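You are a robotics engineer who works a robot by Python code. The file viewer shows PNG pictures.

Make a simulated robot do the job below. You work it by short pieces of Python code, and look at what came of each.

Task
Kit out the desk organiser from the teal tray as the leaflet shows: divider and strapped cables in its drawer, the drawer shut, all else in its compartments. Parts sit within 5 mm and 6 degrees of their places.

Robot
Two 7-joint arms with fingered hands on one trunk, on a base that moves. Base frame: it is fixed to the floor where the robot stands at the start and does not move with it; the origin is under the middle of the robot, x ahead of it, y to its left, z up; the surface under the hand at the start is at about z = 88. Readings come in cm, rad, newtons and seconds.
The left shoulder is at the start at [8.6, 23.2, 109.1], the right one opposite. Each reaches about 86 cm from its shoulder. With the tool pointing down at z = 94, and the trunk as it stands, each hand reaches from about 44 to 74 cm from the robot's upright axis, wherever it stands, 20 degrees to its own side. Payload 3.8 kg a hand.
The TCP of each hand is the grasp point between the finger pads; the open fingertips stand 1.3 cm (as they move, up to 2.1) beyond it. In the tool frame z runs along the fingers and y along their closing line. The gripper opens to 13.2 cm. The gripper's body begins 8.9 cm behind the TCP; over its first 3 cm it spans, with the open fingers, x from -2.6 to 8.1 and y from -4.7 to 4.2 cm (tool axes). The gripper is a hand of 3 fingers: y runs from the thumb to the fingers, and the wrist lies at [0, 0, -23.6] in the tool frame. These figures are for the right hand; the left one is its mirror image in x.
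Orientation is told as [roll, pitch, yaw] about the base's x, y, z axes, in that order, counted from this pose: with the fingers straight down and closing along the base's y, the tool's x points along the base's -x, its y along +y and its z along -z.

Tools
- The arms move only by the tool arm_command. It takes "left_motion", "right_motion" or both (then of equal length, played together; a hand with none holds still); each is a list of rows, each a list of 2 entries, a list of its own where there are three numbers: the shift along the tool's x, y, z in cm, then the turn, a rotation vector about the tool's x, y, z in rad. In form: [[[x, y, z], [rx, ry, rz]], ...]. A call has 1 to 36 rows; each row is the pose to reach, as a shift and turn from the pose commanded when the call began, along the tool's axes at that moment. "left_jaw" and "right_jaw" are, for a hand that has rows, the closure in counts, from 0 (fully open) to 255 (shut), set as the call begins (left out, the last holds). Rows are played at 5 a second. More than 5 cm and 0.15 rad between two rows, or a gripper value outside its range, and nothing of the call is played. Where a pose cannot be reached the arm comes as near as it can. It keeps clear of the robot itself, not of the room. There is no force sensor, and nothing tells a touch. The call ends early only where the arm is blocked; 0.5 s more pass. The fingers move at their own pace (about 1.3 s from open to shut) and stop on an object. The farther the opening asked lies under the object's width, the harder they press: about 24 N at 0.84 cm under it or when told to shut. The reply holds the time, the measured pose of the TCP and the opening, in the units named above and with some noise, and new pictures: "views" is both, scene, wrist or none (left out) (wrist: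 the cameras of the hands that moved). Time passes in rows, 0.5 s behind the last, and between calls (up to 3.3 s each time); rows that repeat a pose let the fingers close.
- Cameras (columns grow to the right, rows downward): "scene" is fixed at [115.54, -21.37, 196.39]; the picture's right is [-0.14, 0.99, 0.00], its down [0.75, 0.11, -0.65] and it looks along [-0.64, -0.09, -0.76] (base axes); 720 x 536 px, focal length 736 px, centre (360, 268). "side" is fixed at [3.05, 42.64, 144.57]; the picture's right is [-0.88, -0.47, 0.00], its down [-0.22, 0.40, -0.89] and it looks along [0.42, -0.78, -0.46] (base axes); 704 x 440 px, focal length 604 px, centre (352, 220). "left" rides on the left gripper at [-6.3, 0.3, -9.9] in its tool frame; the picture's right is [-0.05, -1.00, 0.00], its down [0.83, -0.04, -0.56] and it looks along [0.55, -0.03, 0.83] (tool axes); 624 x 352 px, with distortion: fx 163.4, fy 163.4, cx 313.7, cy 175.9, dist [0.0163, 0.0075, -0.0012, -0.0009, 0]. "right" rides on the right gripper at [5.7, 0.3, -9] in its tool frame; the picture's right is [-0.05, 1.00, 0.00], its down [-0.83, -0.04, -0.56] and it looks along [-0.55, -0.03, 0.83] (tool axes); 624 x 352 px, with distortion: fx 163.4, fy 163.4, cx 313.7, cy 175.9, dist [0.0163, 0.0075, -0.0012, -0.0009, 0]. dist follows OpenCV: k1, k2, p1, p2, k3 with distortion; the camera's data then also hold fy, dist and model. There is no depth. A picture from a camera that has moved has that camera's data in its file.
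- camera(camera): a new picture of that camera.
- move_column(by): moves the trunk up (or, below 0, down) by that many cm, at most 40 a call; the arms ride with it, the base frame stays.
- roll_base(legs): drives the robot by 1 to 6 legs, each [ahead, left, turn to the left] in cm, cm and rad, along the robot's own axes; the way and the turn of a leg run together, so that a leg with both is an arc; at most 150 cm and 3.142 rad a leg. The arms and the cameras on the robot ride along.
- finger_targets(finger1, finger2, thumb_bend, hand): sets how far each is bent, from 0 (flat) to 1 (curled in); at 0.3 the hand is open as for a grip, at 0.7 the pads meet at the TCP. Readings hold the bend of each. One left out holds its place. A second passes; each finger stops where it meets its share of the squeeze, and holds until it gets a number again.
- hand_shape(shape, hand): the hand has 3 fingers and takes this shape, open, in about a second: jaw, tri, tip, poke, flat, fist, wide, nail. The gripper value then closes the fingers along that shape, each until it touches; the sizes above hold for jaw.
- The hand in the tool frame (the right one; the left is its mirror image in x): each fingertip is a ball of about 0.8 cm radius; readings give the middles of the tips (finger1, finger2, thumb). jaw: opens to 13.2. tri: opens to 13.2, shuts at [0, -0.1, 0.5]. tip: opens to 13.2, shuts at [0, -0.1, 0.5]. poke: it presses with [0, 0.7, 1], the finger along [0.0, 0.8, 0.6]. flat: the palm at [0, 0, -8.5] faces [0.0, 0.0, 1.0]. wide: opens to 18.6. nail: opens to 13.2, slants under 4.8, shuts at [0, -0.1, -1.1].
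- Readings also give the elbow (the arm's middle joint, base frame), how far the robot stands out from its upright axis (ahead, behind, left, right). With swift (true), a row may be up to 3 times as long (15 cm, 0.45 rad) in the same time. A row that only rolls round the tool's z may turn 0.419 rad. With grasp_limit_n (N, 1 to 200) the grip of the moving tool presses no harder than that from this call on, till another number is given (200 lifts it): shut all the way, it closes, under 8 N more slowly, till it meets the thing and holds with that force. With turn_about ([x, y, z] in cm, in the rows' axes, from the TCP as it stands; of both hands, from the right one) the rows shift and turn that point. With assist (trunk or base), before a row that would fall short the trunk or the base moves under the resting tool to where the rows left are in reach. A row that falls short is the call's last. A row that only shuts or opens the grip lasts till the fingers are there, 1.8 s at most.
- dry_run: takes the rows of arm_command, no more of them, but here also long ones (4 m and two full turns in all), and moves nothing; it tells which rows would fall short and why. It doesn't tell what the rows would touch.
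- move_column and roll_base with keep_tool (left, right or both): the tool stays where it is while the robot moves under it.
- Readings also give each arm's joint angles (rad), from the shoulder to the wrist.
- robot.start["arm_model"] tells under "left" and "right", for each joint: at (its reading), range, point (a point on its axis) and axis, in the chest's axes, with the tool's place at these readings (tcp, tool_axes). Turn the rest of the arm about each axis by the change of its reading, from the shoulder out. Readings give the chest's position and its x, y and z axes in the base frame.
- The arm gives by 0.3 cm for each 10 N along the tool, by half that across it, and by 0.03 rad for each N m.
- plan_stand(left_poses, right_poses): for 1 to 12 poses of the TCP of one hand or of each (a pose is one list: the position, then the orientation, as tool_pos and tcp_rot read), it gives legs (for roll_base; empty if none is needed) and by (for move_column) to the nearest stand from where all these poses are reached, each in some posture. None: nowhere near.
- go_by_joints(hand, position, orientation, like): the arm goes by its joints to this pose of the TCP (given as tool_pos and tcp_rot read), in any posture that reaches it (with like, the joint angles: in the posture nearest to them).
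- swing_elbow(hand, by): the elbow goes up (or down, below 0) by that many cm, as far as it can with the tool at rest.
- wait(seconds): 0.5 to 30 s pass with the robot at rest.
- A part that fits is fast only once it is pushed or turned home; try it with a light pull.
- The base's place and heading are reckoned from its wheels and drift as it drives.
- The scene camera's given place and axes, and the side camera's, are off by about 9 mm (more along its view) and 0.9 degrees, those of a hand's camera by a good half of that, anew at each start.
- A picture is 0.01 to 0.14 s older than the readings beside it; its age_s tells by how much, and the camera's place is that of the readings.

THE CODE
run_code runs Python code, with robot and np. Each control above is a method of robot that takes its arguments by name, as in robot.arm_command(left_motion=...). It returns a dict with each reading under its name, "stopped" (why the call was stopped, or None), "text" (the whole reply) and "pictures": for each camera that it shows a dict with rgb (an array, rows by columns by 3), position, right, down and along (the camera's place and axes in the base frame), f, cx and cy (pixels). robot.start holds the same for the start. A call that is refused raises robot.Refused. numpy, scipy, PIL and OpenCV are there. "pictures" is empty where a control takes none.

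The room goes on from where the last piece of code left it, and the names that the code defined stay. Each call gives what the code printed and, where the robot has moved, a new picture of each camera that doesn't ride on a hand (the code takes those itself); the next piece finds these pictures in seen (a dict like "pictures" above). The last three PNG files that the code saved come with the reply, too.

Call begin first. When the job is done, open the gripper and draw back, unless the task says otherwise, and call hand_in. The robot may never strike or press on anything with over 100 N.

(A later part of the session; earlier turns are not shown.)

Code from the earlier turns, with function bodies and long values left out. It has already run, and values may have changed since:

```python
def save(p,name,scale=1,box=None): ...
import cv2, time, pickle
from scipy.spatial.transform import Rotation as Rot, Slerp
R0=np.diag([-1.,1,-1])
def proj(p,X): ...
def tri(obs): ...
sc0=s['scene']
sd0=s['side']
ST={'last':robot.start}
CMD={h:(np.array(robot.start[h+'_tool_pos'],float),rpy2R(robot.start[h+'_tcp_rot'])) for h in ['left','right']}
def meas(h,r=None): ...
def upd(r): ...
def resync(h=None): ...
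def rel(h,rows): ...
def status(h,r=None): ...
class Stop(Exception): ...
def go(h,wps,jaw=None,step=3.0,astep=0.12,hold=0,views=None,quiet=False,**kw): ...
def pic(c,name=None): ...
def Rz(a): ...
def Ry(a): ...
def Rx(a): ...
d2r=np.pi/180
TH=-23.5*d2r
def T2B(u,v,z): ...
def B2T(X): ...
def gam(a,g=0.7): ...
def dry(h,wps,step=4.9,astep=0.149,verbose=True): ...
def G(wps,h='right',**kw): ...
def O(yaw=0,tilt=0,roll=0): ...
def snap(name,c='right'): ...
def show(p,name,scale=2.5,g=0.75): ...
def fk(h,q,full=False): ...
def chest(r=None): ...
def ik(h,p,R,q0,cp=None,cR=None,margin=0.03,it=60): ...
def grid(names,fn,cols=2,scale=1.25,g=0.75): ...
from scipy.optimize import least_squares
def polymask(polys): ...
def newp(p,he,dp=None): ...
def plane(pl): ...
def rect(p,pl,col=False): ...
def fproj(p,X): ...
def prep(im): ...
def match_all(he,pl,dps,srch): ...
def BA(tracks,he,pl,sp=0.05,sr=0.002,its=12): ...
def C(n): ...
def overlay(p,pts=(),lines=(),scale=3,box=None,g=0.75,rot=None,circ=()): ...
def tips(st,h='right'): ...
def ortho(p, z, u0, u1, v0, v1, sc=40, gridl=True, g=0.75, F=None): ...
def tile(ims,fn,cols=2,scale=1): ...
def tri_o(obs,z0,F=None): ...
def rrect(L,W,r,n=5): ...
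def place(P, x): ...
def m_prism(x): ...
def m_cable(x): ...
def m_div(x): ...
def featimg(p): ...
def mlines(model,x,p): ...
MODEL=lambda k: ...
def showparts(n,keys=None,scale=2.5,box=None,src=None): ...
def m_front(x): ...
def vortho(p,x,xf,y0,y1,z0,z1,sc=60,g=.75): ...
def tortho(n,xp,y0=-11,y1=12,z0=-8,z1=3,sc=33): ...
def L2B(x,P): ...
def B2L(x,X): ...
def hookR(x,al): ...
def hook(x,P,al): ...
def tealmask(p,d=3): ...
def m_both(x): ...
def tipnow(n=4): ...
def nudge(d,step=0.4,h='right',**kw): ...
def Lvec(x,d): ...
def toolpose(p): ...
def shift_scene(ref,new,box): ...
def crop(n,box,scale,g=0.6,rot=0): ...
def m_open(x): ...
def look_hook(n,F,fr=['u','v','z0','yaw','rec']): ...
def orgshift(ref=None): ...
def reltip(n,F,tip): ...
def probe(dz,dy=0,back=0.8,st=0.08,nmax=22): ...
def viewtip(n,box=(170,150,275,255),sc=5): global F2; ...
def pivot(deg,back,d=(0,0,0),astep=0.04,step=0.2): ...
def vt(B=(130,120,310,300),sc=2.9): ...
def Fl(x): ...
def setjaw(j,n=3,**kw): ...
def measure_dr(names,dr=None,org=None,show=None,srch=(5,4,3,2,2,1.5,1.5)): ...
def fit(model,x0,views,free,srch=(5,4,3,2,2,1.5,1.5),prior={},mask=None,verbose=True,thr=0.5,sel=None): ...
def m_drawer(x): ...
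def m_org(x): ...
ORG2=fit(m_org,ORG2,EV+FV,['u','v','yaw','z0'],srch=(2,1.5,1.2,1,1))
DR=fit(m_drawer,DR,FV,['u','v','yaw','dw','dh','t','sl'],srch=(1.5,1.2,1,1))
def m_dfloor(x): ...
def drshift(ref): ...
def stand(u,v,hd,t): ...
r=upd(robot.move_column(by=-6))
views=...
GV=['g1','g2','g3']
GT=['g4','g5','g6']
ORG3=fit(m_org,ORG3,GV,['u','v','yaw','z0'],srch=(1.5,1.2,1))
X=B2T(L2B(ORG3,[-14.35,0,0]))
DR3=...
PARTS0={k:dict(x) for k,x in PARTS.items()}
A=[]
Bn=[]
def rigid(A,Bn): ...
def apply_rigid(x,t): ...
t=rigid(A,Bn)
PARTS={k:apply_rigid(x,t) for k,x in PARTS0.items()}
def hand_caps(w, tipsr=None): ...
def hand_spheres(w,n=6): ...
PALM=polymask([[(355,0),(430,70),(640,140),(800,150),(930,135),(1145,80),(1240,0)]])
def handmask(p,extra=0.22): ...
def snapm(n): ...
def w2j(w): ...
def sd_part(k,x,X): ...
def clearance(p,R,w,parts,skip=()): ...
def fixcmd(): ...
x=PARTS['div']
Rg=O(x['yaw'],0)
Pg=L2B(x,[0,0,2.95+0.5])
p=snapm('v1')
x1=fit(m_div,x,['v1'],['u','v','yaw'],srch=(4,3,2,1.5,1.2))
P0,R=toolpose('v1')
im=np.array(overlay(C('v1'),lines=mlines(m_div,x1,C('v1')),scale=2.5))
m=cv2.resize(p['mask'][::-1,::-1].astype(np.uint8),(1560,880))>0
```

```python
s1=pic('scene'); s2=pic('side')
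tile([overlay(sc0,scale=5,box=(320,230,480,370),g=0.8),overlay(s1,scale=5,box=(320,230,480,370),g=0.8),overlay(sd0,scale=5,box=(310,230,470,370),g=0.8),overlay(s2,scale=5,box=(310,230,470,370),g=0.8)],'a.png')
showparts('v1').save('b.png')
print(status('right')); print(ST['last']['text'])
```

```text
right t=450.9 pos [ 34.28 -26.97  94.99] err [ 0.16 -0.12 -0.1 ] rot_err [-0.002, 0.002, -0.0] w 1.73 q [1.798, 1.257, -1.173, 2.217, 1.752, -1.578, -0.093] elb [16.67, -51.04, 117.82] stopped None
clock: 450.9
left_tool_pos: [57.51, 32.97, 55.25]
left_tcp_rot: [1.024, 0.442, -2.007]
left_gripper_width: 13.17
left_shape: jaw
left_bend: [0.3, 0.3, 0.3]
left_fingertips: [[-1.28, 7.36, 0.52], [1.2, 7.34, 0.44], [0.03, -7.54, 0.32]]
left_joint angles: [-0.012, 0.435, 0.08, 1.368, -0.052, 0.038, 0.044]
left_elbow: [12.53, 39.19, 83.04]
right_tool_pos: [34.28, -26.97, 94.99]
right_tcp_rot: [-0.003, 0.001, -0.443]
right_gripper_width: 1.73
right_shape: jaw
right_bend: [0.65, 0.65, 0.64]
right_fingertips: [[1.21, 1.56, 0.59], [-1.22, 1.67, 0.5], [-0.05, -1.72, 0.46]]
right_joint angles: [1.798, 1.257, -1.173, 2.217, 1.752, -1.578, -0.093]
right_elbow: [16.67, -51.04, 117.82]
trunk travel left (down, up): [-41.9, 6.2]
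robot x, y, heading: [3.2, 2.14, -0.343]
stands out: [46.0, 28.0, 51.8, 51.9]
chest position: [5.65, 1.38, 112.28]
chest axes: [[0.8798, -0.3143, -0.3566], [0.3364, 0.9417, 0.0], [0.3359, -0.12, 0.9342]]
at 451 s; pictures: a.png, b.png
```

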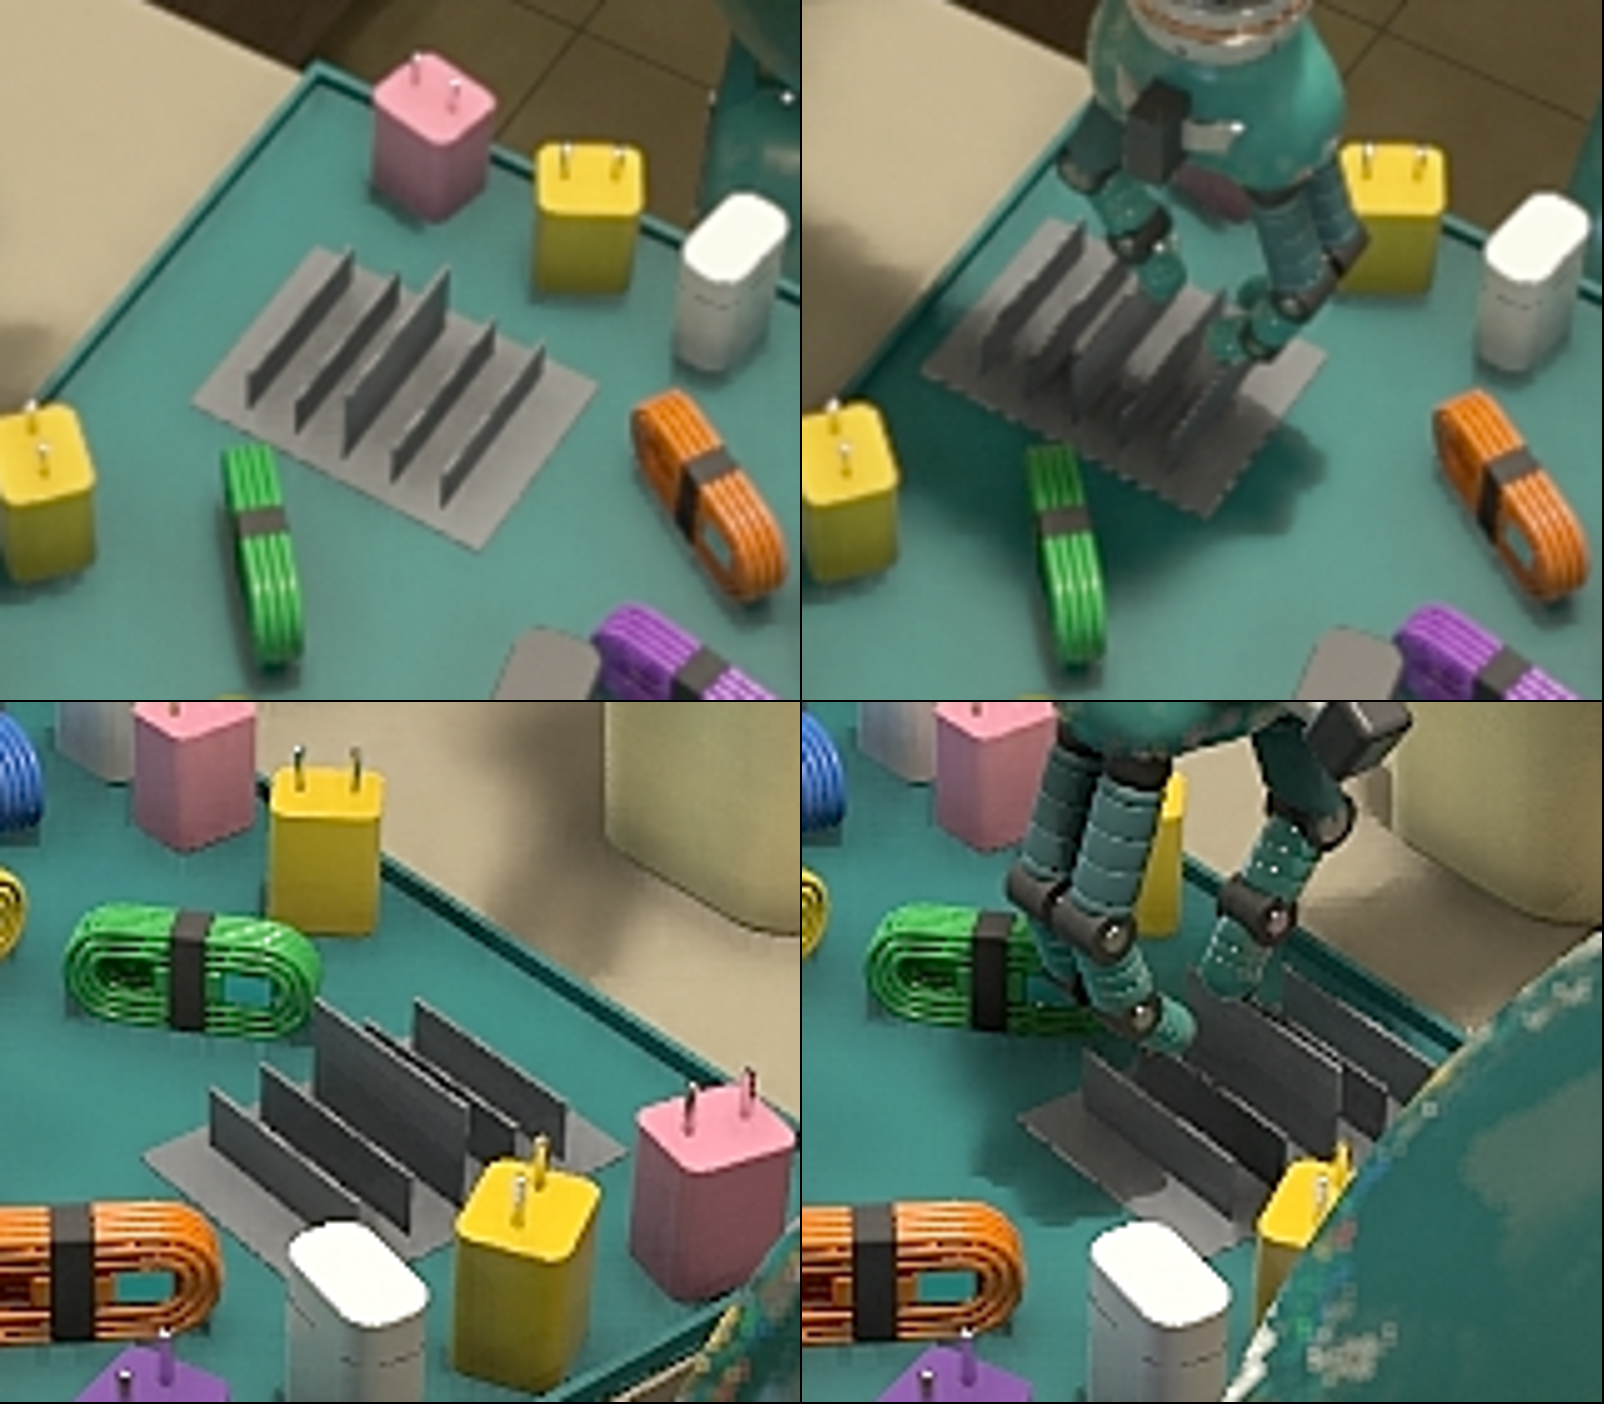

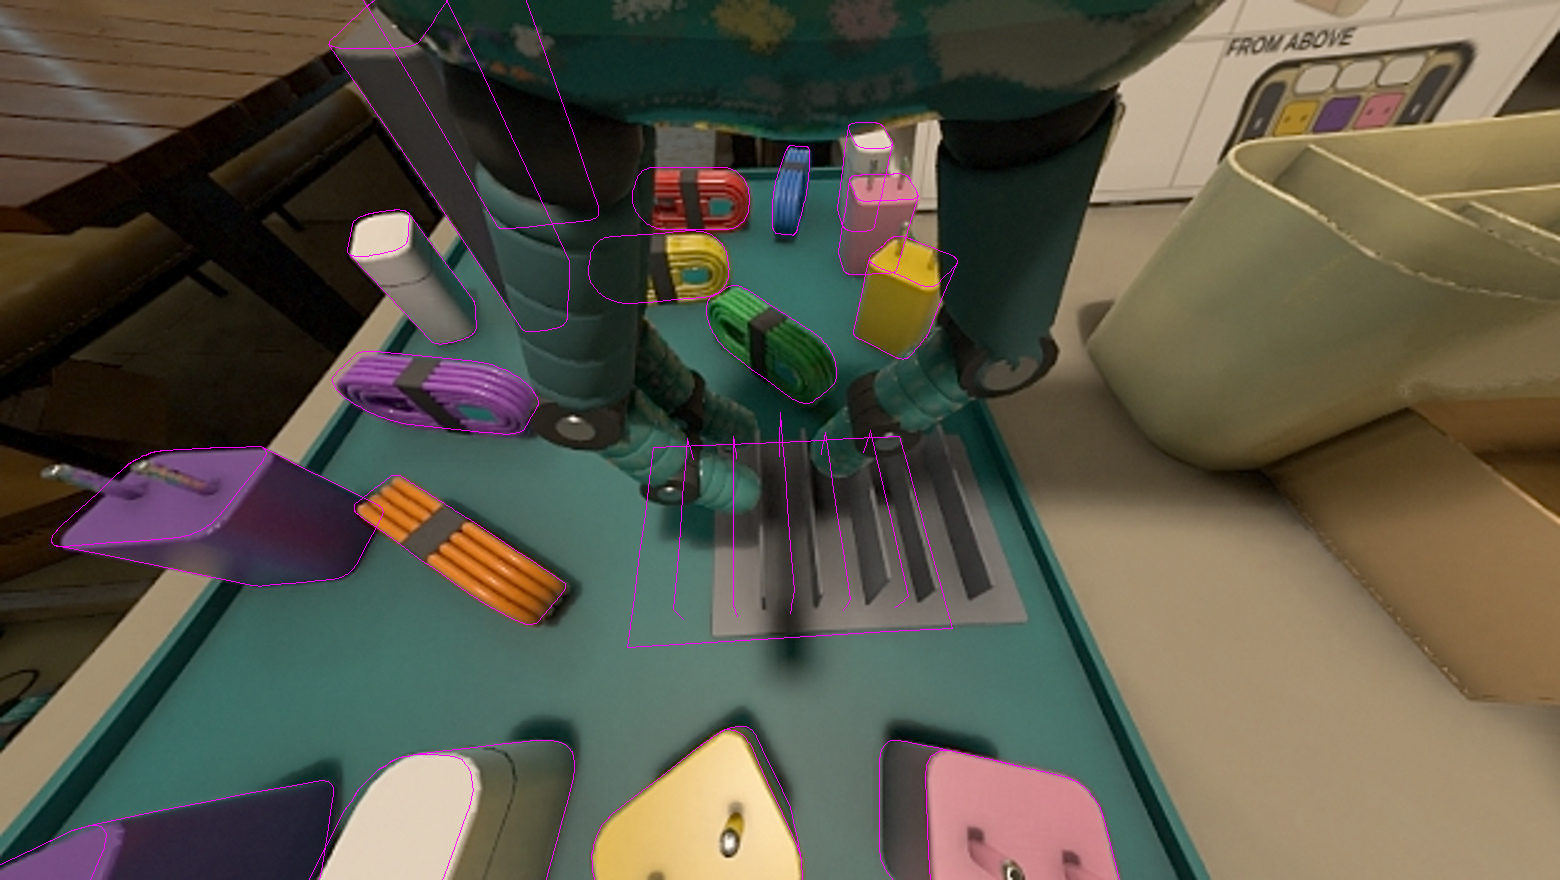

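```python
x1=fit(m_div,dict(PARTS['div'],v=PARTS['div']['v']-2.9,yaw=-3),['v1'],['u','v','yaw'],srch=(5,4,3,2,1.5,1.2))
PARTS['div']=x1
def relmove(n,x,Pl,Rl,keepz=None):
    # command so that the TCP gets pose (Pl,Rl) given in the same (picture n) coordinates as the fit
    P0,R=toolpose(n); p,Rc=CMD['right']
    return p+(Pl-P0),(Rl@R.T)@Rc
Rg=O(x1['yaw'],0)
p_,R_=relmove('v1',x1,L2B(x1,[0,0,6.2]),Rg); G([(p_,R_)],step=0.8)
p=snapm('v2'); x2=fit(m_div,x1,['v2'],['u','v','yaw','z0'],srch=(4,3,2,1.5,1.2))
P0,R=toolpose('v2'); print('tcp in part',B2L(x2,P0))
overlay(C('v2'),lines=mlines(m_div,x2,C('v2')),scale=4,box=(200,120,440,300)).save('a.png')
```

```text
{'u': 42.05, 'v': -14.07, 'yaw': -2.06} n 469 med 0.18 sd [0.01 0.01 0.14]
right t=452.0 pos [ 32.93 -29.47  94.85] err [ 0.08  0.11 -0.19] rot_err [-0.001, -0.005, 0.003] w 1.78 q [1.756, 1.365, -1.152, 2.253, 1.752, -1.557, -0.168] elb [13.17, -52.28, 118.1] stopped None
{'u': 42.09, 'v': -14.16, 'yaw': -2.17, 'z0': 88.4} n 434 med 0.22 sd [0.01 0.01 0.14 0.03]
tcp in part [-0.07  0.07  6.33]
at 453 s; pictures: scene, side, a.png
```

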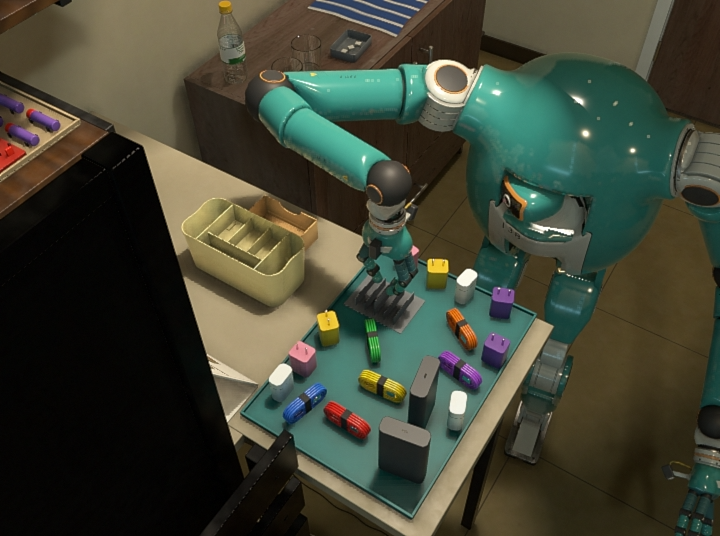

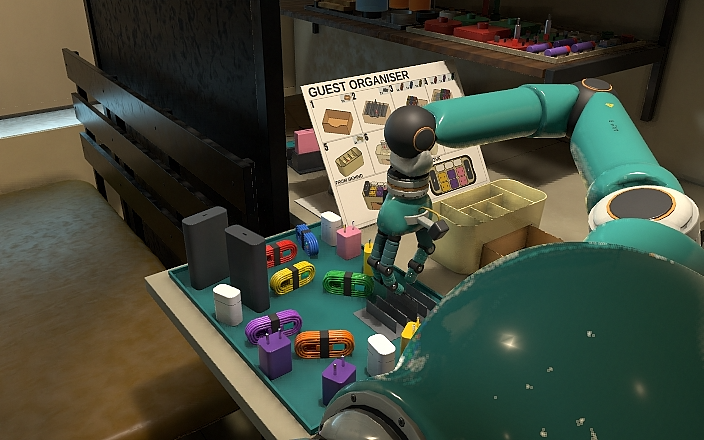

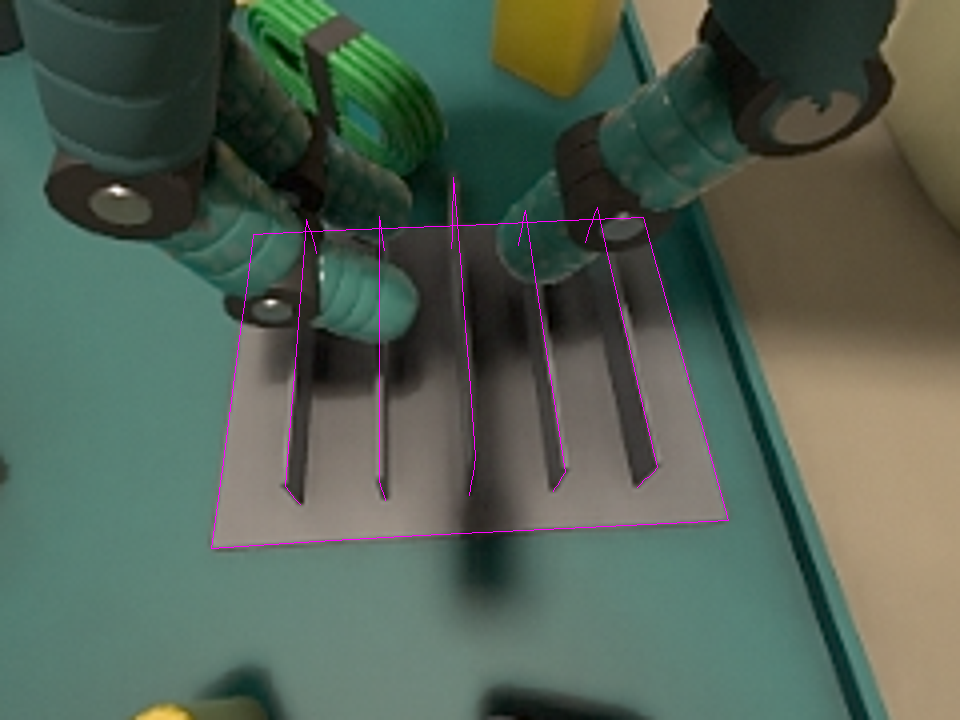

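```python
p_,R_=relmove('v2',x2,L2B(x2,[0,0,3.5]),O(x2['yaw'],0)); G([(p_,R_)],step=0.6,jaw=w2j(1.2))
p=snapm('v3'); x3=fit(m_div,x2,['v3'],['u','v','yaw','z0'],srch=(4,3,2,1.5,1.2))
P0,R=toolpose('v3'); X=B2L(x3,P0); print('tcp in part',X)
assert abs(X[1])<0.3 and abs(X[0])<0.5
r=setjaw(255,7,grasp_limit_n=12); print(r['right_gripper_width'],r['right_fingertips'])
nudge([0,0,2],0.5); nudge([0,0,10],1.5)
def part_pose(x): return L2B(x,[0,0,0]),Rz(TH+x['yaw']*d2r)@Ry(x.get('ry',0)*d2r)@Rx(x.get('rx',0)*d2r)
def pose2x(x,P,R):
    e=Rot.from_matrix(Rz(-TH)@R).as_euler('ZYX')/d2r; T=B2T(P)
    return dict(x,u=T[0],v=T[1],z0=T[2],yaw=e[0],ry=e[1],rx=e[2])
def inhand(n,x):
    P0,R=toolpose(n); P,Rp=part_pose(x); return R.T@(P-P0),R.T@Rp
def from_hand(n,x,IH):
    P0,R=toolpose(n); return pose2x(x,P0+R@IH[0],R@IH[1])
IH=inhand('v3',x3)
p=snapm('v4'); xh=fit(m_div,from_hand('v4',x3,IH),['v4'],['u','v','z0','yaw','rx','ry'],srch=(6,5,4,3,2,1.5,1.2))
IH=inhand('v4',xh); print(IH[0],Rot.from_matrix(R0@IH[1]).as_rotvec()/d2r,ST['last']['right_gripper_width'])
overlay(C('v4'),lines=mlines(m_div,xh,C('v4')),scale=4,box=(200,120,440,300)).save('a.png')
```

```text
right t=454.0 pos [ 32.95 -29.63  92.12] err [ 0.07  0.05 -0.1 ] rot_err [0.007, -0.004, -0.005] w 1.23 q [1.754, 1.365, -1.218, 2.26, 1.712, -1.503, -0.161] elb [13.61, -52.44, 117.43] stopped None
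{'u': 42.11, 'v': -14.12, 'yaw': -2.14, 'z0': 88.62} n 404 med 0.2 sd [0.01 0.01 0.12 0.02]
tcp in part [-0.01  0.03  3.51]
0.0 [[1.16, 0.71, 0.51], [-1.16, 0.79, 0.52], [-0.04, -0.72, 0.42]]
{'u': 42.15, 'v': -13.92, 'z0': 100.68, 'yaw': -1.66, 'rx': -1.06, 'ry': -0.86} n 375 med 0.23 sd [0.01 0.01 0.02 0.12 0.2  0.48]
[-0.03  0.06  3.45] [-1.27 -1.12  0.77] 0.0
at 461 s; pictures: scene, side, a.png
```

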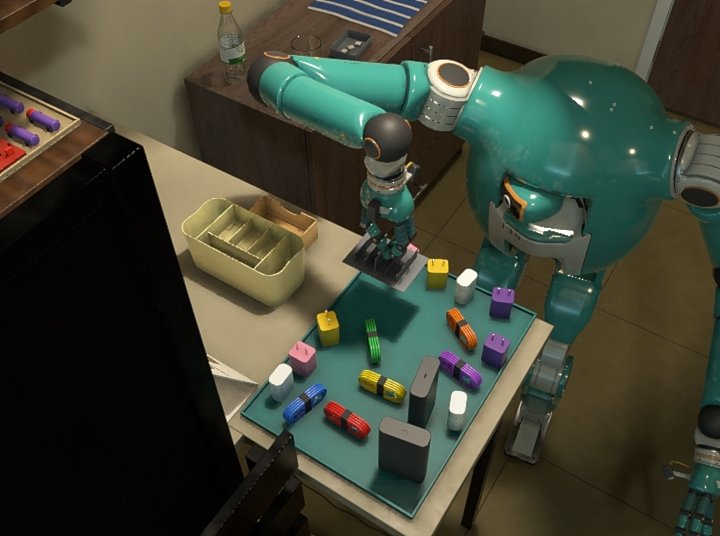

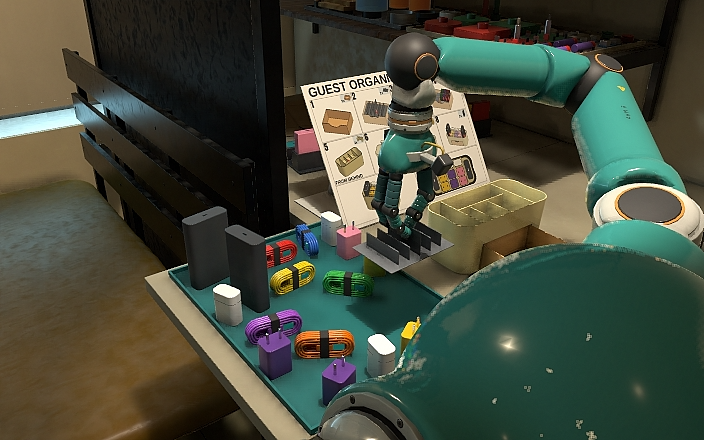

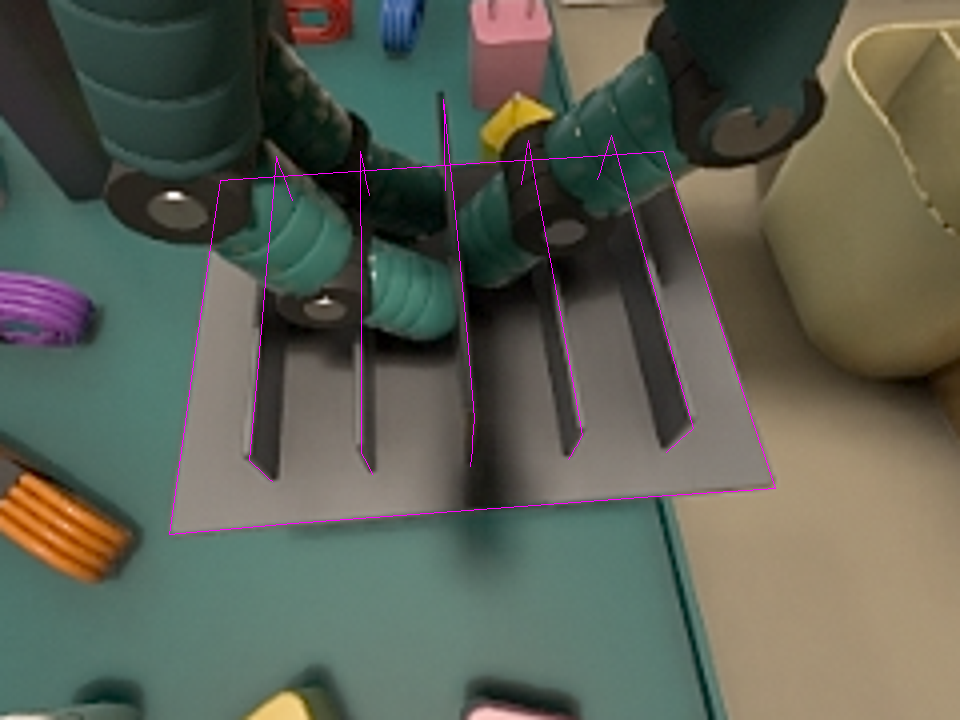

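```python
def hullmask(n,model,x,d=3):
    uv=fproj(C(n),model(x)[0])[0]; m=np.zeros((352,624),np.uint8)
    cv2.fillConvexPoly(m,cv2.convexHull(np.round(uv).astype(np.int32)),1); return cv2.dilate(m,np.ones((2*d+1,2*d+1)))>0
def org_pose(org,P,pitch=0,yaw=0,roll=0):
    return L2B(org,P),Rz(TH+(org['yaw']+yaw)*d2r)@Ry(-pitch*d2r)@Rx(roll*d2r)
def tool_for(PR,IH):
    R=PR[1]@IH[1].T; return PR[0]-R@IH[0],R
def divpose(org,F,th,yaw=0): return org_pose(org,np.array(F)+4.415*np.array([np.cos(th*d2r),0,np.sin(th*d2r)]),th,yaw)
def sel_org(X,p):
    # drop organiser model points that the front wall hides
    o=B2L(ORG3,p['position']); L=B2L(ORG3,X); t=(-5.3-o[0])/(L[:,0]-o[0]+1e-9); z=o[2]+t*(L[:,2]-o[2])
    return ~((o[0]<-5.3)&(L[:,0]>-5.0)&(z<10.2))
def view_place(n,k,x,IH,org,dr=None,fr=['u','v','z0','yaw','rx','ry'],prior={'rx':1,'ry':1}):
    p=snapm(n); hm=p['mask']
    xh=fit(MODEL(k),from_hand(n,x,IH),[n],fr,srch=(3,2,1.5,1.2),verbose=False,prior=prior)
    p['mask']=hm|hullmask(n,MODEL(k),xh)
    o=fit(m_org,org,[n],['u','v','yaw'],srch=(3,2,1.5,1.2,1),verbose=False,sel=sel_org,prior={'yaw':0.3,'u':0.3,'v':0.3})
    d=fit(m_drawer,dr,[n],['u','v','yaw','z0'],srch=(3,2,1.5,1.2,1),verbose=False,prior={'yaw':0.5,'z0':0.1}) if dr else None
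    IH2=inhand(n,xh); print(n,'slip',IH2[0]-IH[0],Rot.from_matrix(IH2[1]@IH[1].T).as_rotvec()/d2r,'w',p['st']['right_gripper_width'],'| org',[round(o[a]-org[a],2) for a in('u','v','yaw')],'| drawer',[round(d[a]-dr[a],2) for a in('u','v','yaw','z0')] if dr else '')
    im=overlay(C(n),lines=[(L,(255,0,255)) for L in mlines(MODEL(k),xh,C(n))]+[(L,(0,255,255)) for L in (mlines(m_drawer,d,C(n)) if dr else mlines(m_org,o,C(n)))],scale=3.5,box=(200,100,430,320))
    return xh,IH2,o,d,im
DR3.update(D=8.0)
XD=PARTS['div']
tp=tool_for(divpose(ORG3,[-13.75,-0.17,12],25),IH); tp2=tool_for(divpose(ORG3,[-13.8,-0.17,7.0],25),IH)
G([(CMD['right'][0]+[0,0,2],CMD['right'][1]),tp,(tp2[0],tp2[1],1.0)],step=2.0,astep=0.08)
xh,IH,o,d,im=view_place('v5','div',XD,IH,ORG3,DR3); im.save('a.png')
def divrep(xh,o,d):
    cs=L2B(xh,[[-4.415,6.14,0],[-4.415,-6.14,0],[4.415,6.14,0],[4.415,-6.14,0]])
    print('in drawer frame',B2L(d,cs).round(2).tolist(),'back edge in org',B2L(o,cs[2:]).round(2).tolist())
divrep(xh,o,d)
```

```text
right t=465.4 pos [ 17.69 -52.17  99.81] err [ 0.12  0.02 -0.16] rot_err [0.001, 0.0, 0.0] w 0.0 q [1.817, 2.534, -1.44, 2.391, 1.785, -1.082, -1.164] elb [-20.44, -43.26, 123.18] stopped None
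v5 slip [ 0.02 -0.06 -0.03] [ 0.27  0.58 -0.54] w 0.0 | org [0.04, -0.16, 0.04] | drawer [0.11, -0.08, 0.25, 0.08]
in drawer frame [[0.39, 6.12, 6.66], [0.42, -6.16, 6.75], [8.43, 6.17, 10.3], [8.47, -6.11, 10.39]] back edge in org [[-5.8, 6.1, 10.38], [-5.69, -6.18, 10.47]]
at 466 s; pictures: scene, side, a.png
```

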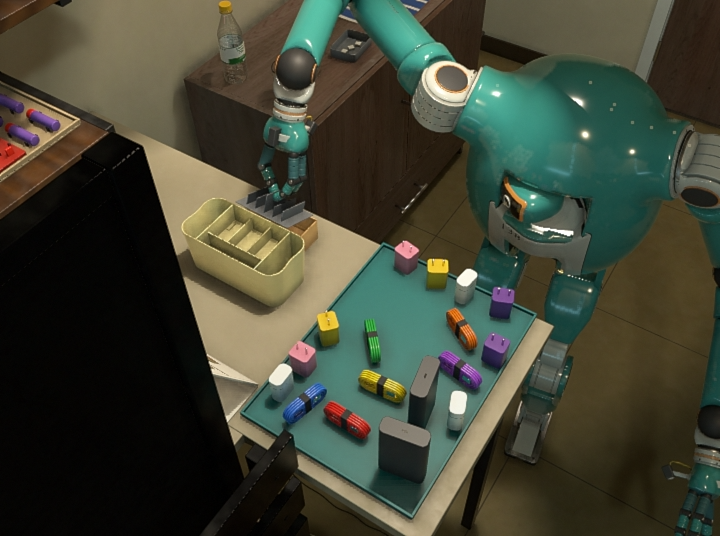

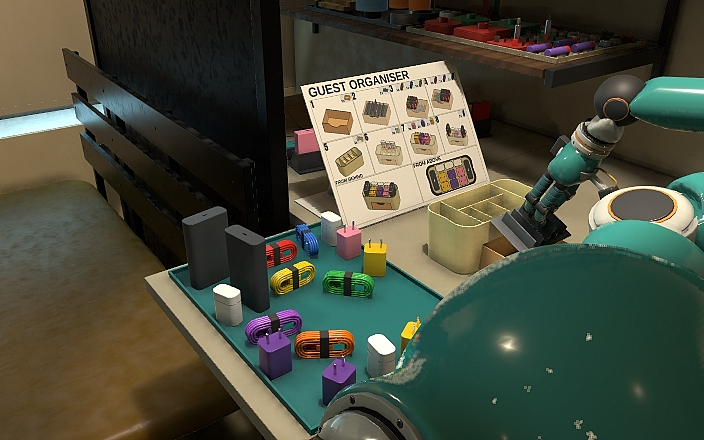

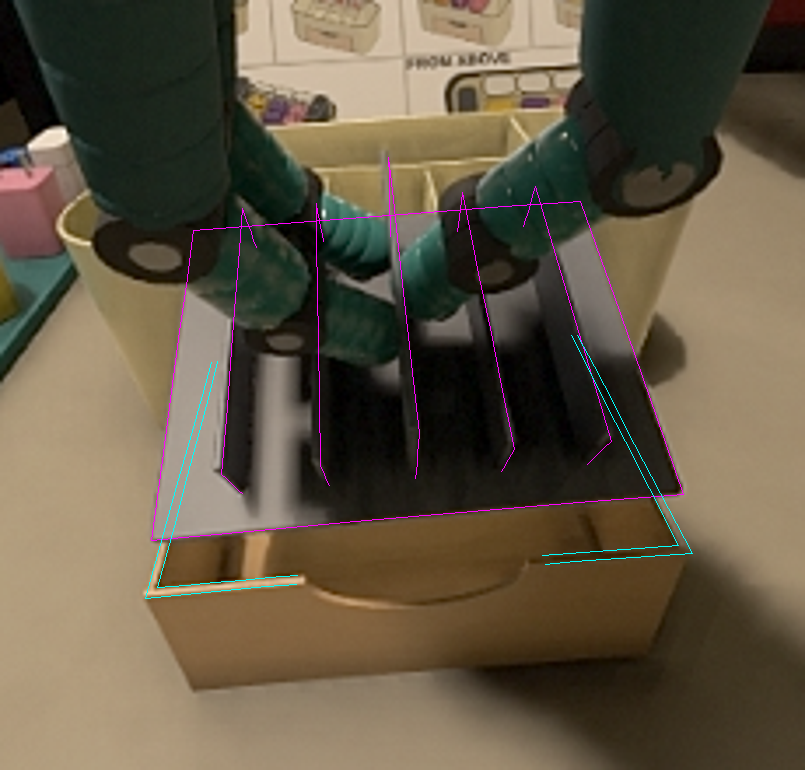

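```python
r=upd(robot.swing_elbow(hand='right',by=-5)); print(status('right')); 
ims=[]
def step_div(n,xd,z,th,prev,step=0.4):
    global xh,IH,o,d
    # target front edge at xd in the drawer frame
    tgt=tool_for(divpose(dict(d,z0=88+(d['z0']-DR3['z0'])),[xd,0,z],th),IH)
    p_,R_=relmove(prev,None,*tgt); G([(p_,R_)],step=step,astep=0.04,quiet=True)
    xh,IH,o,d,im=view_place(n,'div',XD,IH,ORG3,DR3); divrep(xh,o,d); ims.append(im)
xh,IH,o,d,im=view_place('v5b','div',XD,IH,ORG3,DR3); divrep(xh,o,d)
step_div('v6',0.5,5.5,25,'v5b')
step_div('v7',0.52,3.9,25,'v6')
tile(ims,'a.png')
```

```text
right t=467.0 pos [ 17.65 -52.13  99.79] err [ 0.08  0.06 -0.18] rot_err [0.001, 0.0, 0.0] w 0.0 q [2.171, 2.527, -1.651, 2.395, 1.677, -1.288, -1.126] elb [-20.67, -45.31, 117.54] stopped None
v5b slip [ 0. -0. -0.] [ 0.09  0.11 -0.01] w 0.0 | org [0.05, -0.16, 0.05] | drawer [0.19, 0.02, 0.23, -0.04]
in drawer frame [[0.32, 6.02, 6.79], [0.35, -6.26, 6.9], [8.37, 6.07, 10.42], [8.4, -6.21, 10.52]] back edge in org [[-5.8, 6.1, 10.38], [-5.7, -6.18, 10.48]]
v6 slip [0.03 0.02 0.01] [-0.12  0.44 -0.33] w 0.0 | org [0.91, -0.26, 0.05] | drawer [0.11, 0.03, 0.16, -0.03]
in drawer frame [[0.5, 6.19, 5.59], [0.5, -6.09, 5.57], [8.53, 6.19, 9.27], [8.52, -6.09, 9.26]] back edge in org [[-6.58, 6.27, 9.24], [-6.53, -6.01, 9.22]]
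v7 slip [ 0.02 -0.02 -0.07] [ 0.31  0.51 -0.03] w 0.0 | org [-0.2, -0.21, -0.03] | drawer [0.17, 0.05, -0.15, -0.09]
in drawer frame [[0.29, 6.15, 4.08], [0.34, -6.13, 4.2], [8.33, 6.22, 7.73], [8.38, -6.06, 7.85]] back edge in org [[-5.57, 6.27, 7.64], [-5.52, -6.0, 7.76]]
at 471 s; pictures: scene, side, a.png
```

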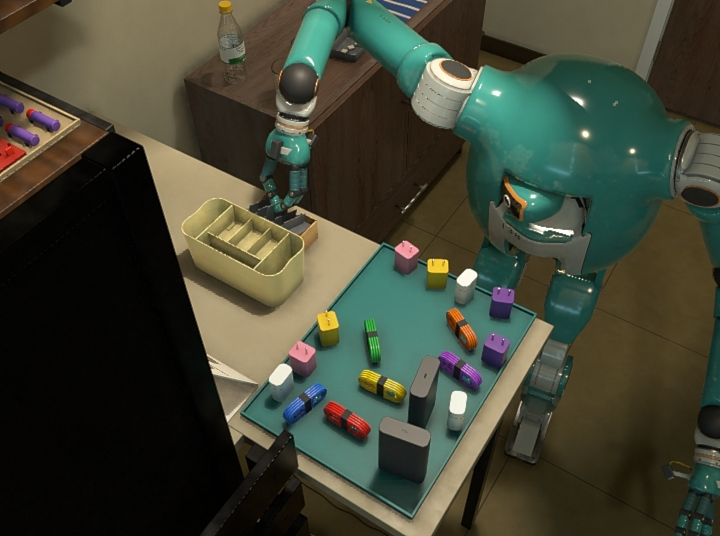

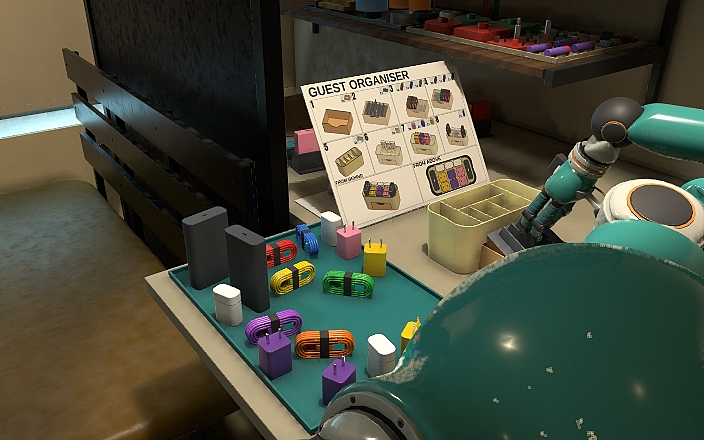

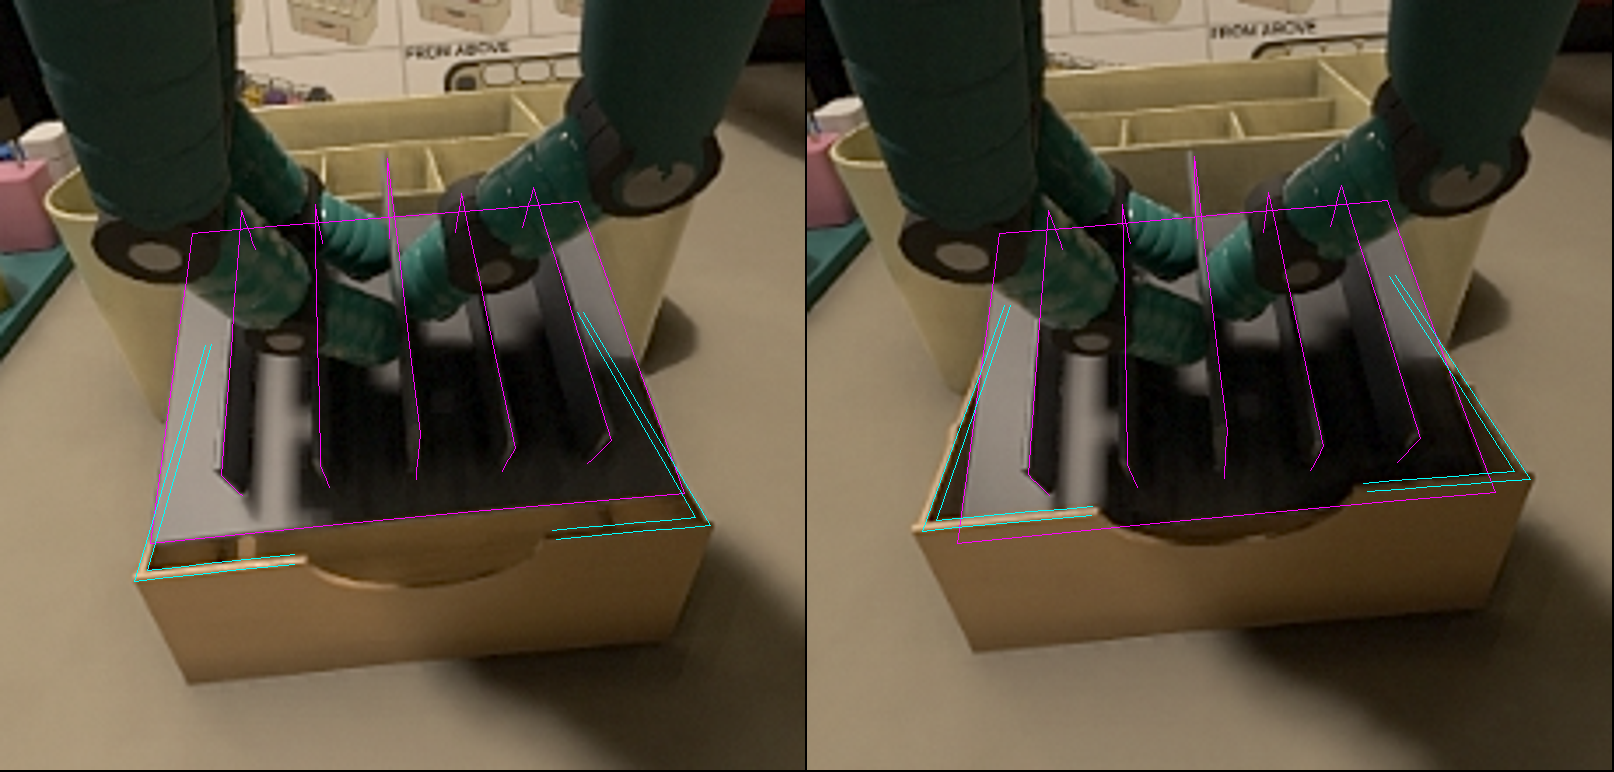

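```python
ims=[]
def step_abs(n,F,th,prev,step=0.4,via=()):
    global xh,IH,o,d
    wps=[]
    for F_,t_ in list(via)+[(F,th)]:
        wps.append(relmove(prev,None,*tool_for(divpose(ORG3,F_,t_),IH0)))
    G(wps,step=step,astep=0.04,quiet=True)
    xh,IH,o,d,im=view_place(n,'div',XD,IH0,ORG3,DR3,prior={'rx':0.5,'ry':0.5}); divrep(xh,ORG3,d); ims.append(im)
IH0=IH
nudge([0,0,-2.6],0.4)
xh,IH,o,d,im=view_place('v8','div',XD,IH0,ORG3,DR3); divrep(xh,ORG3,d); ims.append(im)
tile(ims,'a.png')
```

```text
v8 slip [-0.05  0.01 -0.01] [-0.25  0.5   0.01] w 0.0 | org [-0.84, -0.02, -0.04] | drawer [0.18, 0.16, -0.08, -0.08]
in drawer frame [[0.41, 5.93, 1.49], [0.48, -6.35, 1.56], [8.48, 6.0, 5.08], [8.55, -6.28, 5.15]] back edge in org [[-5.61, 5.96, 4.99], [-5.53, -6.32, 5.07]]
at 473 s; pictures: scene, side, a.png
```

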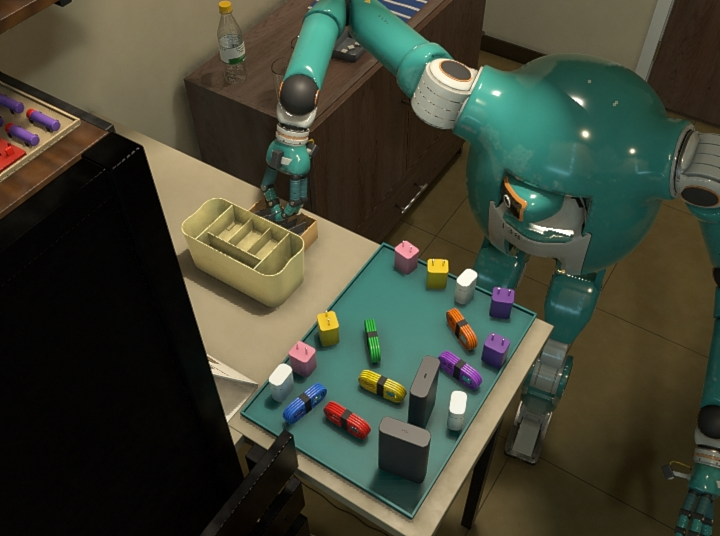

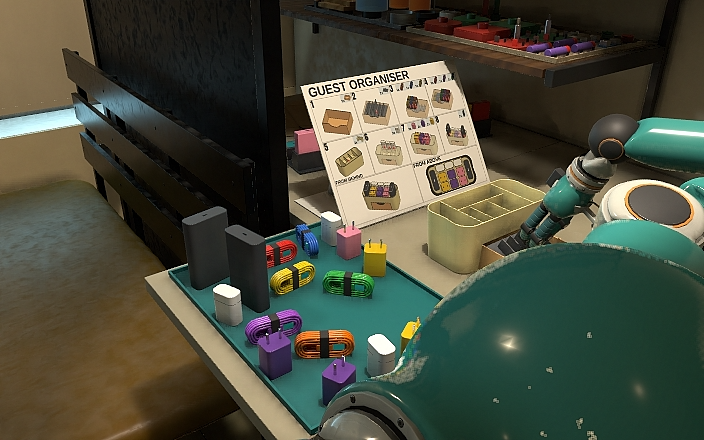

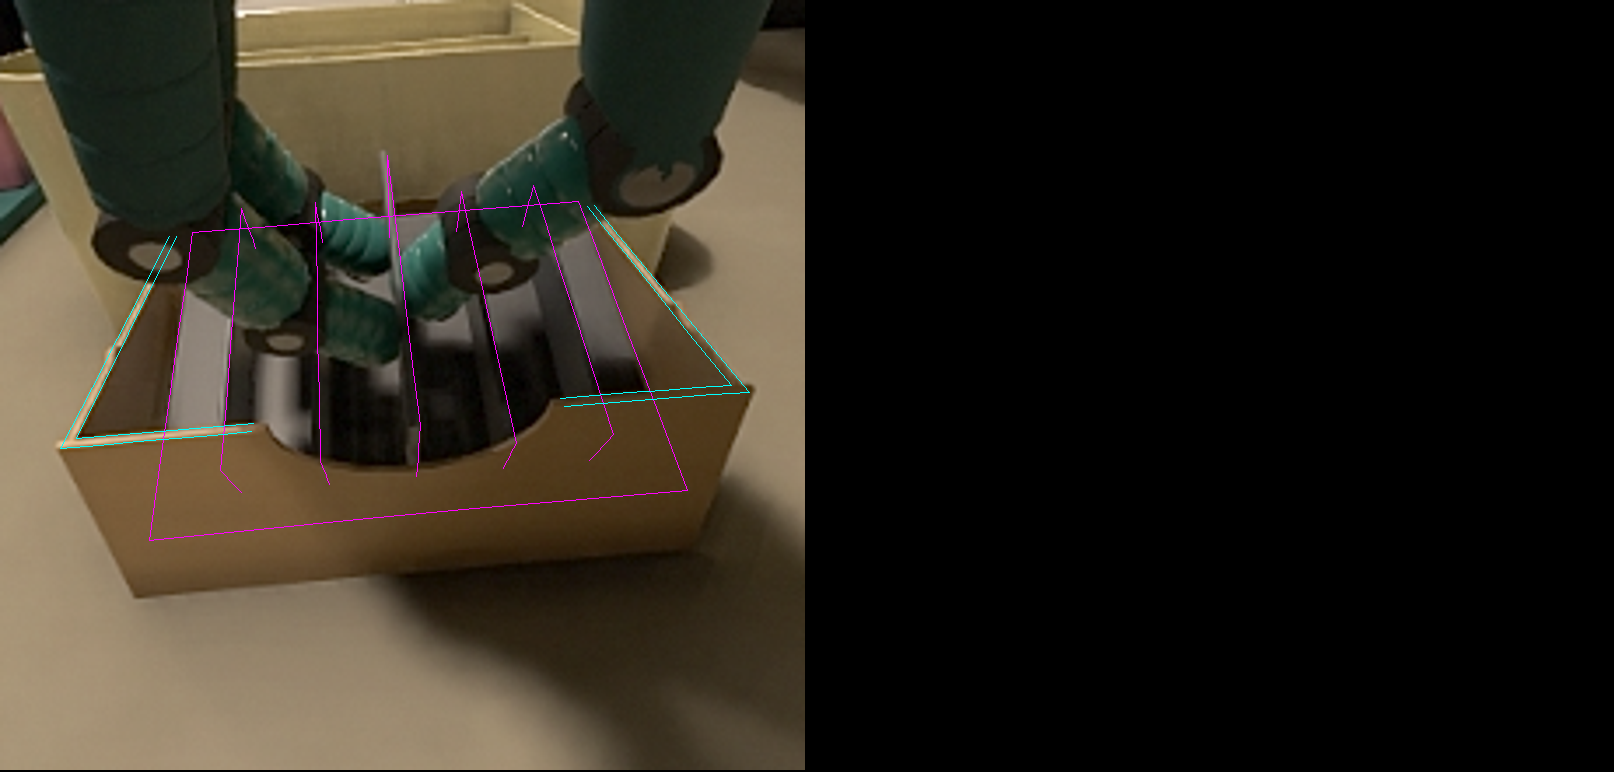

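```python
ims=[]
dd=dict(d,z0=88.0,u=d['u']-0.08,v=d['v']-0.06,yaw=DR3['yaw'])
wps=[relmove('v8',None,*tool_for(divpose(dd,F,t_),IH0)) for F,t_ in [([0.52,0,1.2],18),([0.56,0,1.0],10),([0.6,0,0.8],1.2)]]
G(wps,step=0.4,astep=0.04,quiet=True)
xh,IH,o,d,im=view_place('v9','div',XD,IH0,ORG3,DR3,prior={'rx':0.5,'ry':0.5}); divrep(xh,ORG3,d); ims.append(im)
zf=B2L(dict(d,z0=88),L2B(xh,[-4.415,0,0]))[2]; print(zf)
nudge([0,0,-(zf-0.25)],0.15)
xh,IH,o,d,im=view_place('v10','div',XD,IH0,ORG3,DR3,prior={'rx':0.5,'ry':0.5}); divrep(xh,ORG3,d); ims.append(im)
setjaw(w2j(1.0),5); nudge([0,0,2],0.5); nudge([0,0,7],1.5); setjaw(0)
G([(T2B(42,-41,103),O(0,-5))]); snap('v11')
G([(T2B(39,-41,102),O(-70,0))]); snap('v12')
ims+= [crop('v11',(200,130,430,350),3.5),crop('v12',(200,130,430,350),3.5)]
tile(ims,'a.png')
```

```text
v9 slip [-0.09  0.02  0.03] [-0.34  0.14 -0.92] w 0.0 | org [-0.16, 0.06, -0.18] | drawer [0.17, -0.02, 0.21, -0.07]
in drawer frame [[0.49, 6.28, 0.89], [0.69, -6.0, 0.75], [9.32, 6.42, 1.06], [9.52, -5.86, 0.92]] back edge in org [[-4.81, 6.25, 0.99], [-4.54, -6.03, 0.85]]
0.7167034238778172
v10 slip [-0.17  0.03 -0.19] [-0.54 -0.04 -0.9 ] w 0.0 | org [0.07, 0.03, -0.12] | drawer [0.14, 0.1, 0.18, -0.08]
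in drawer frame [[0.73, 6.05, 0.89], [0.94, -6.22, 0.74], [9.56, 6.2, 1.1], [9.76, -6.08, 0.94]] back edge in org [[-4.6, 6.14, 1.02], [-4.33, -6.14, 0.87]]
right t=485.6 pos [ 22.27 -54.33 103.03] err [0.1  0.02 0.03] rot_err [0.003, -0.003, -0.004] w 13.08 q [2.143, 1.97, -1.581, 1.864, 1.918, -1.759, -1.147] elb [-5.36, -52.35, 122.31] stopped None
right t=488.7 pos [ 19.45 -53.16 101.71] err [ 0.03 -0.01 -0.29] rot_err [0.002, -0.006, -0.003] w 13.08 q [2.152, 2.131, -1.592, 2.046, 1.878, -1.674, 0.089] elb [-10.09, -51.08, 121.43] stopped None
at 489 s; pictures: scene, side, a.png
```

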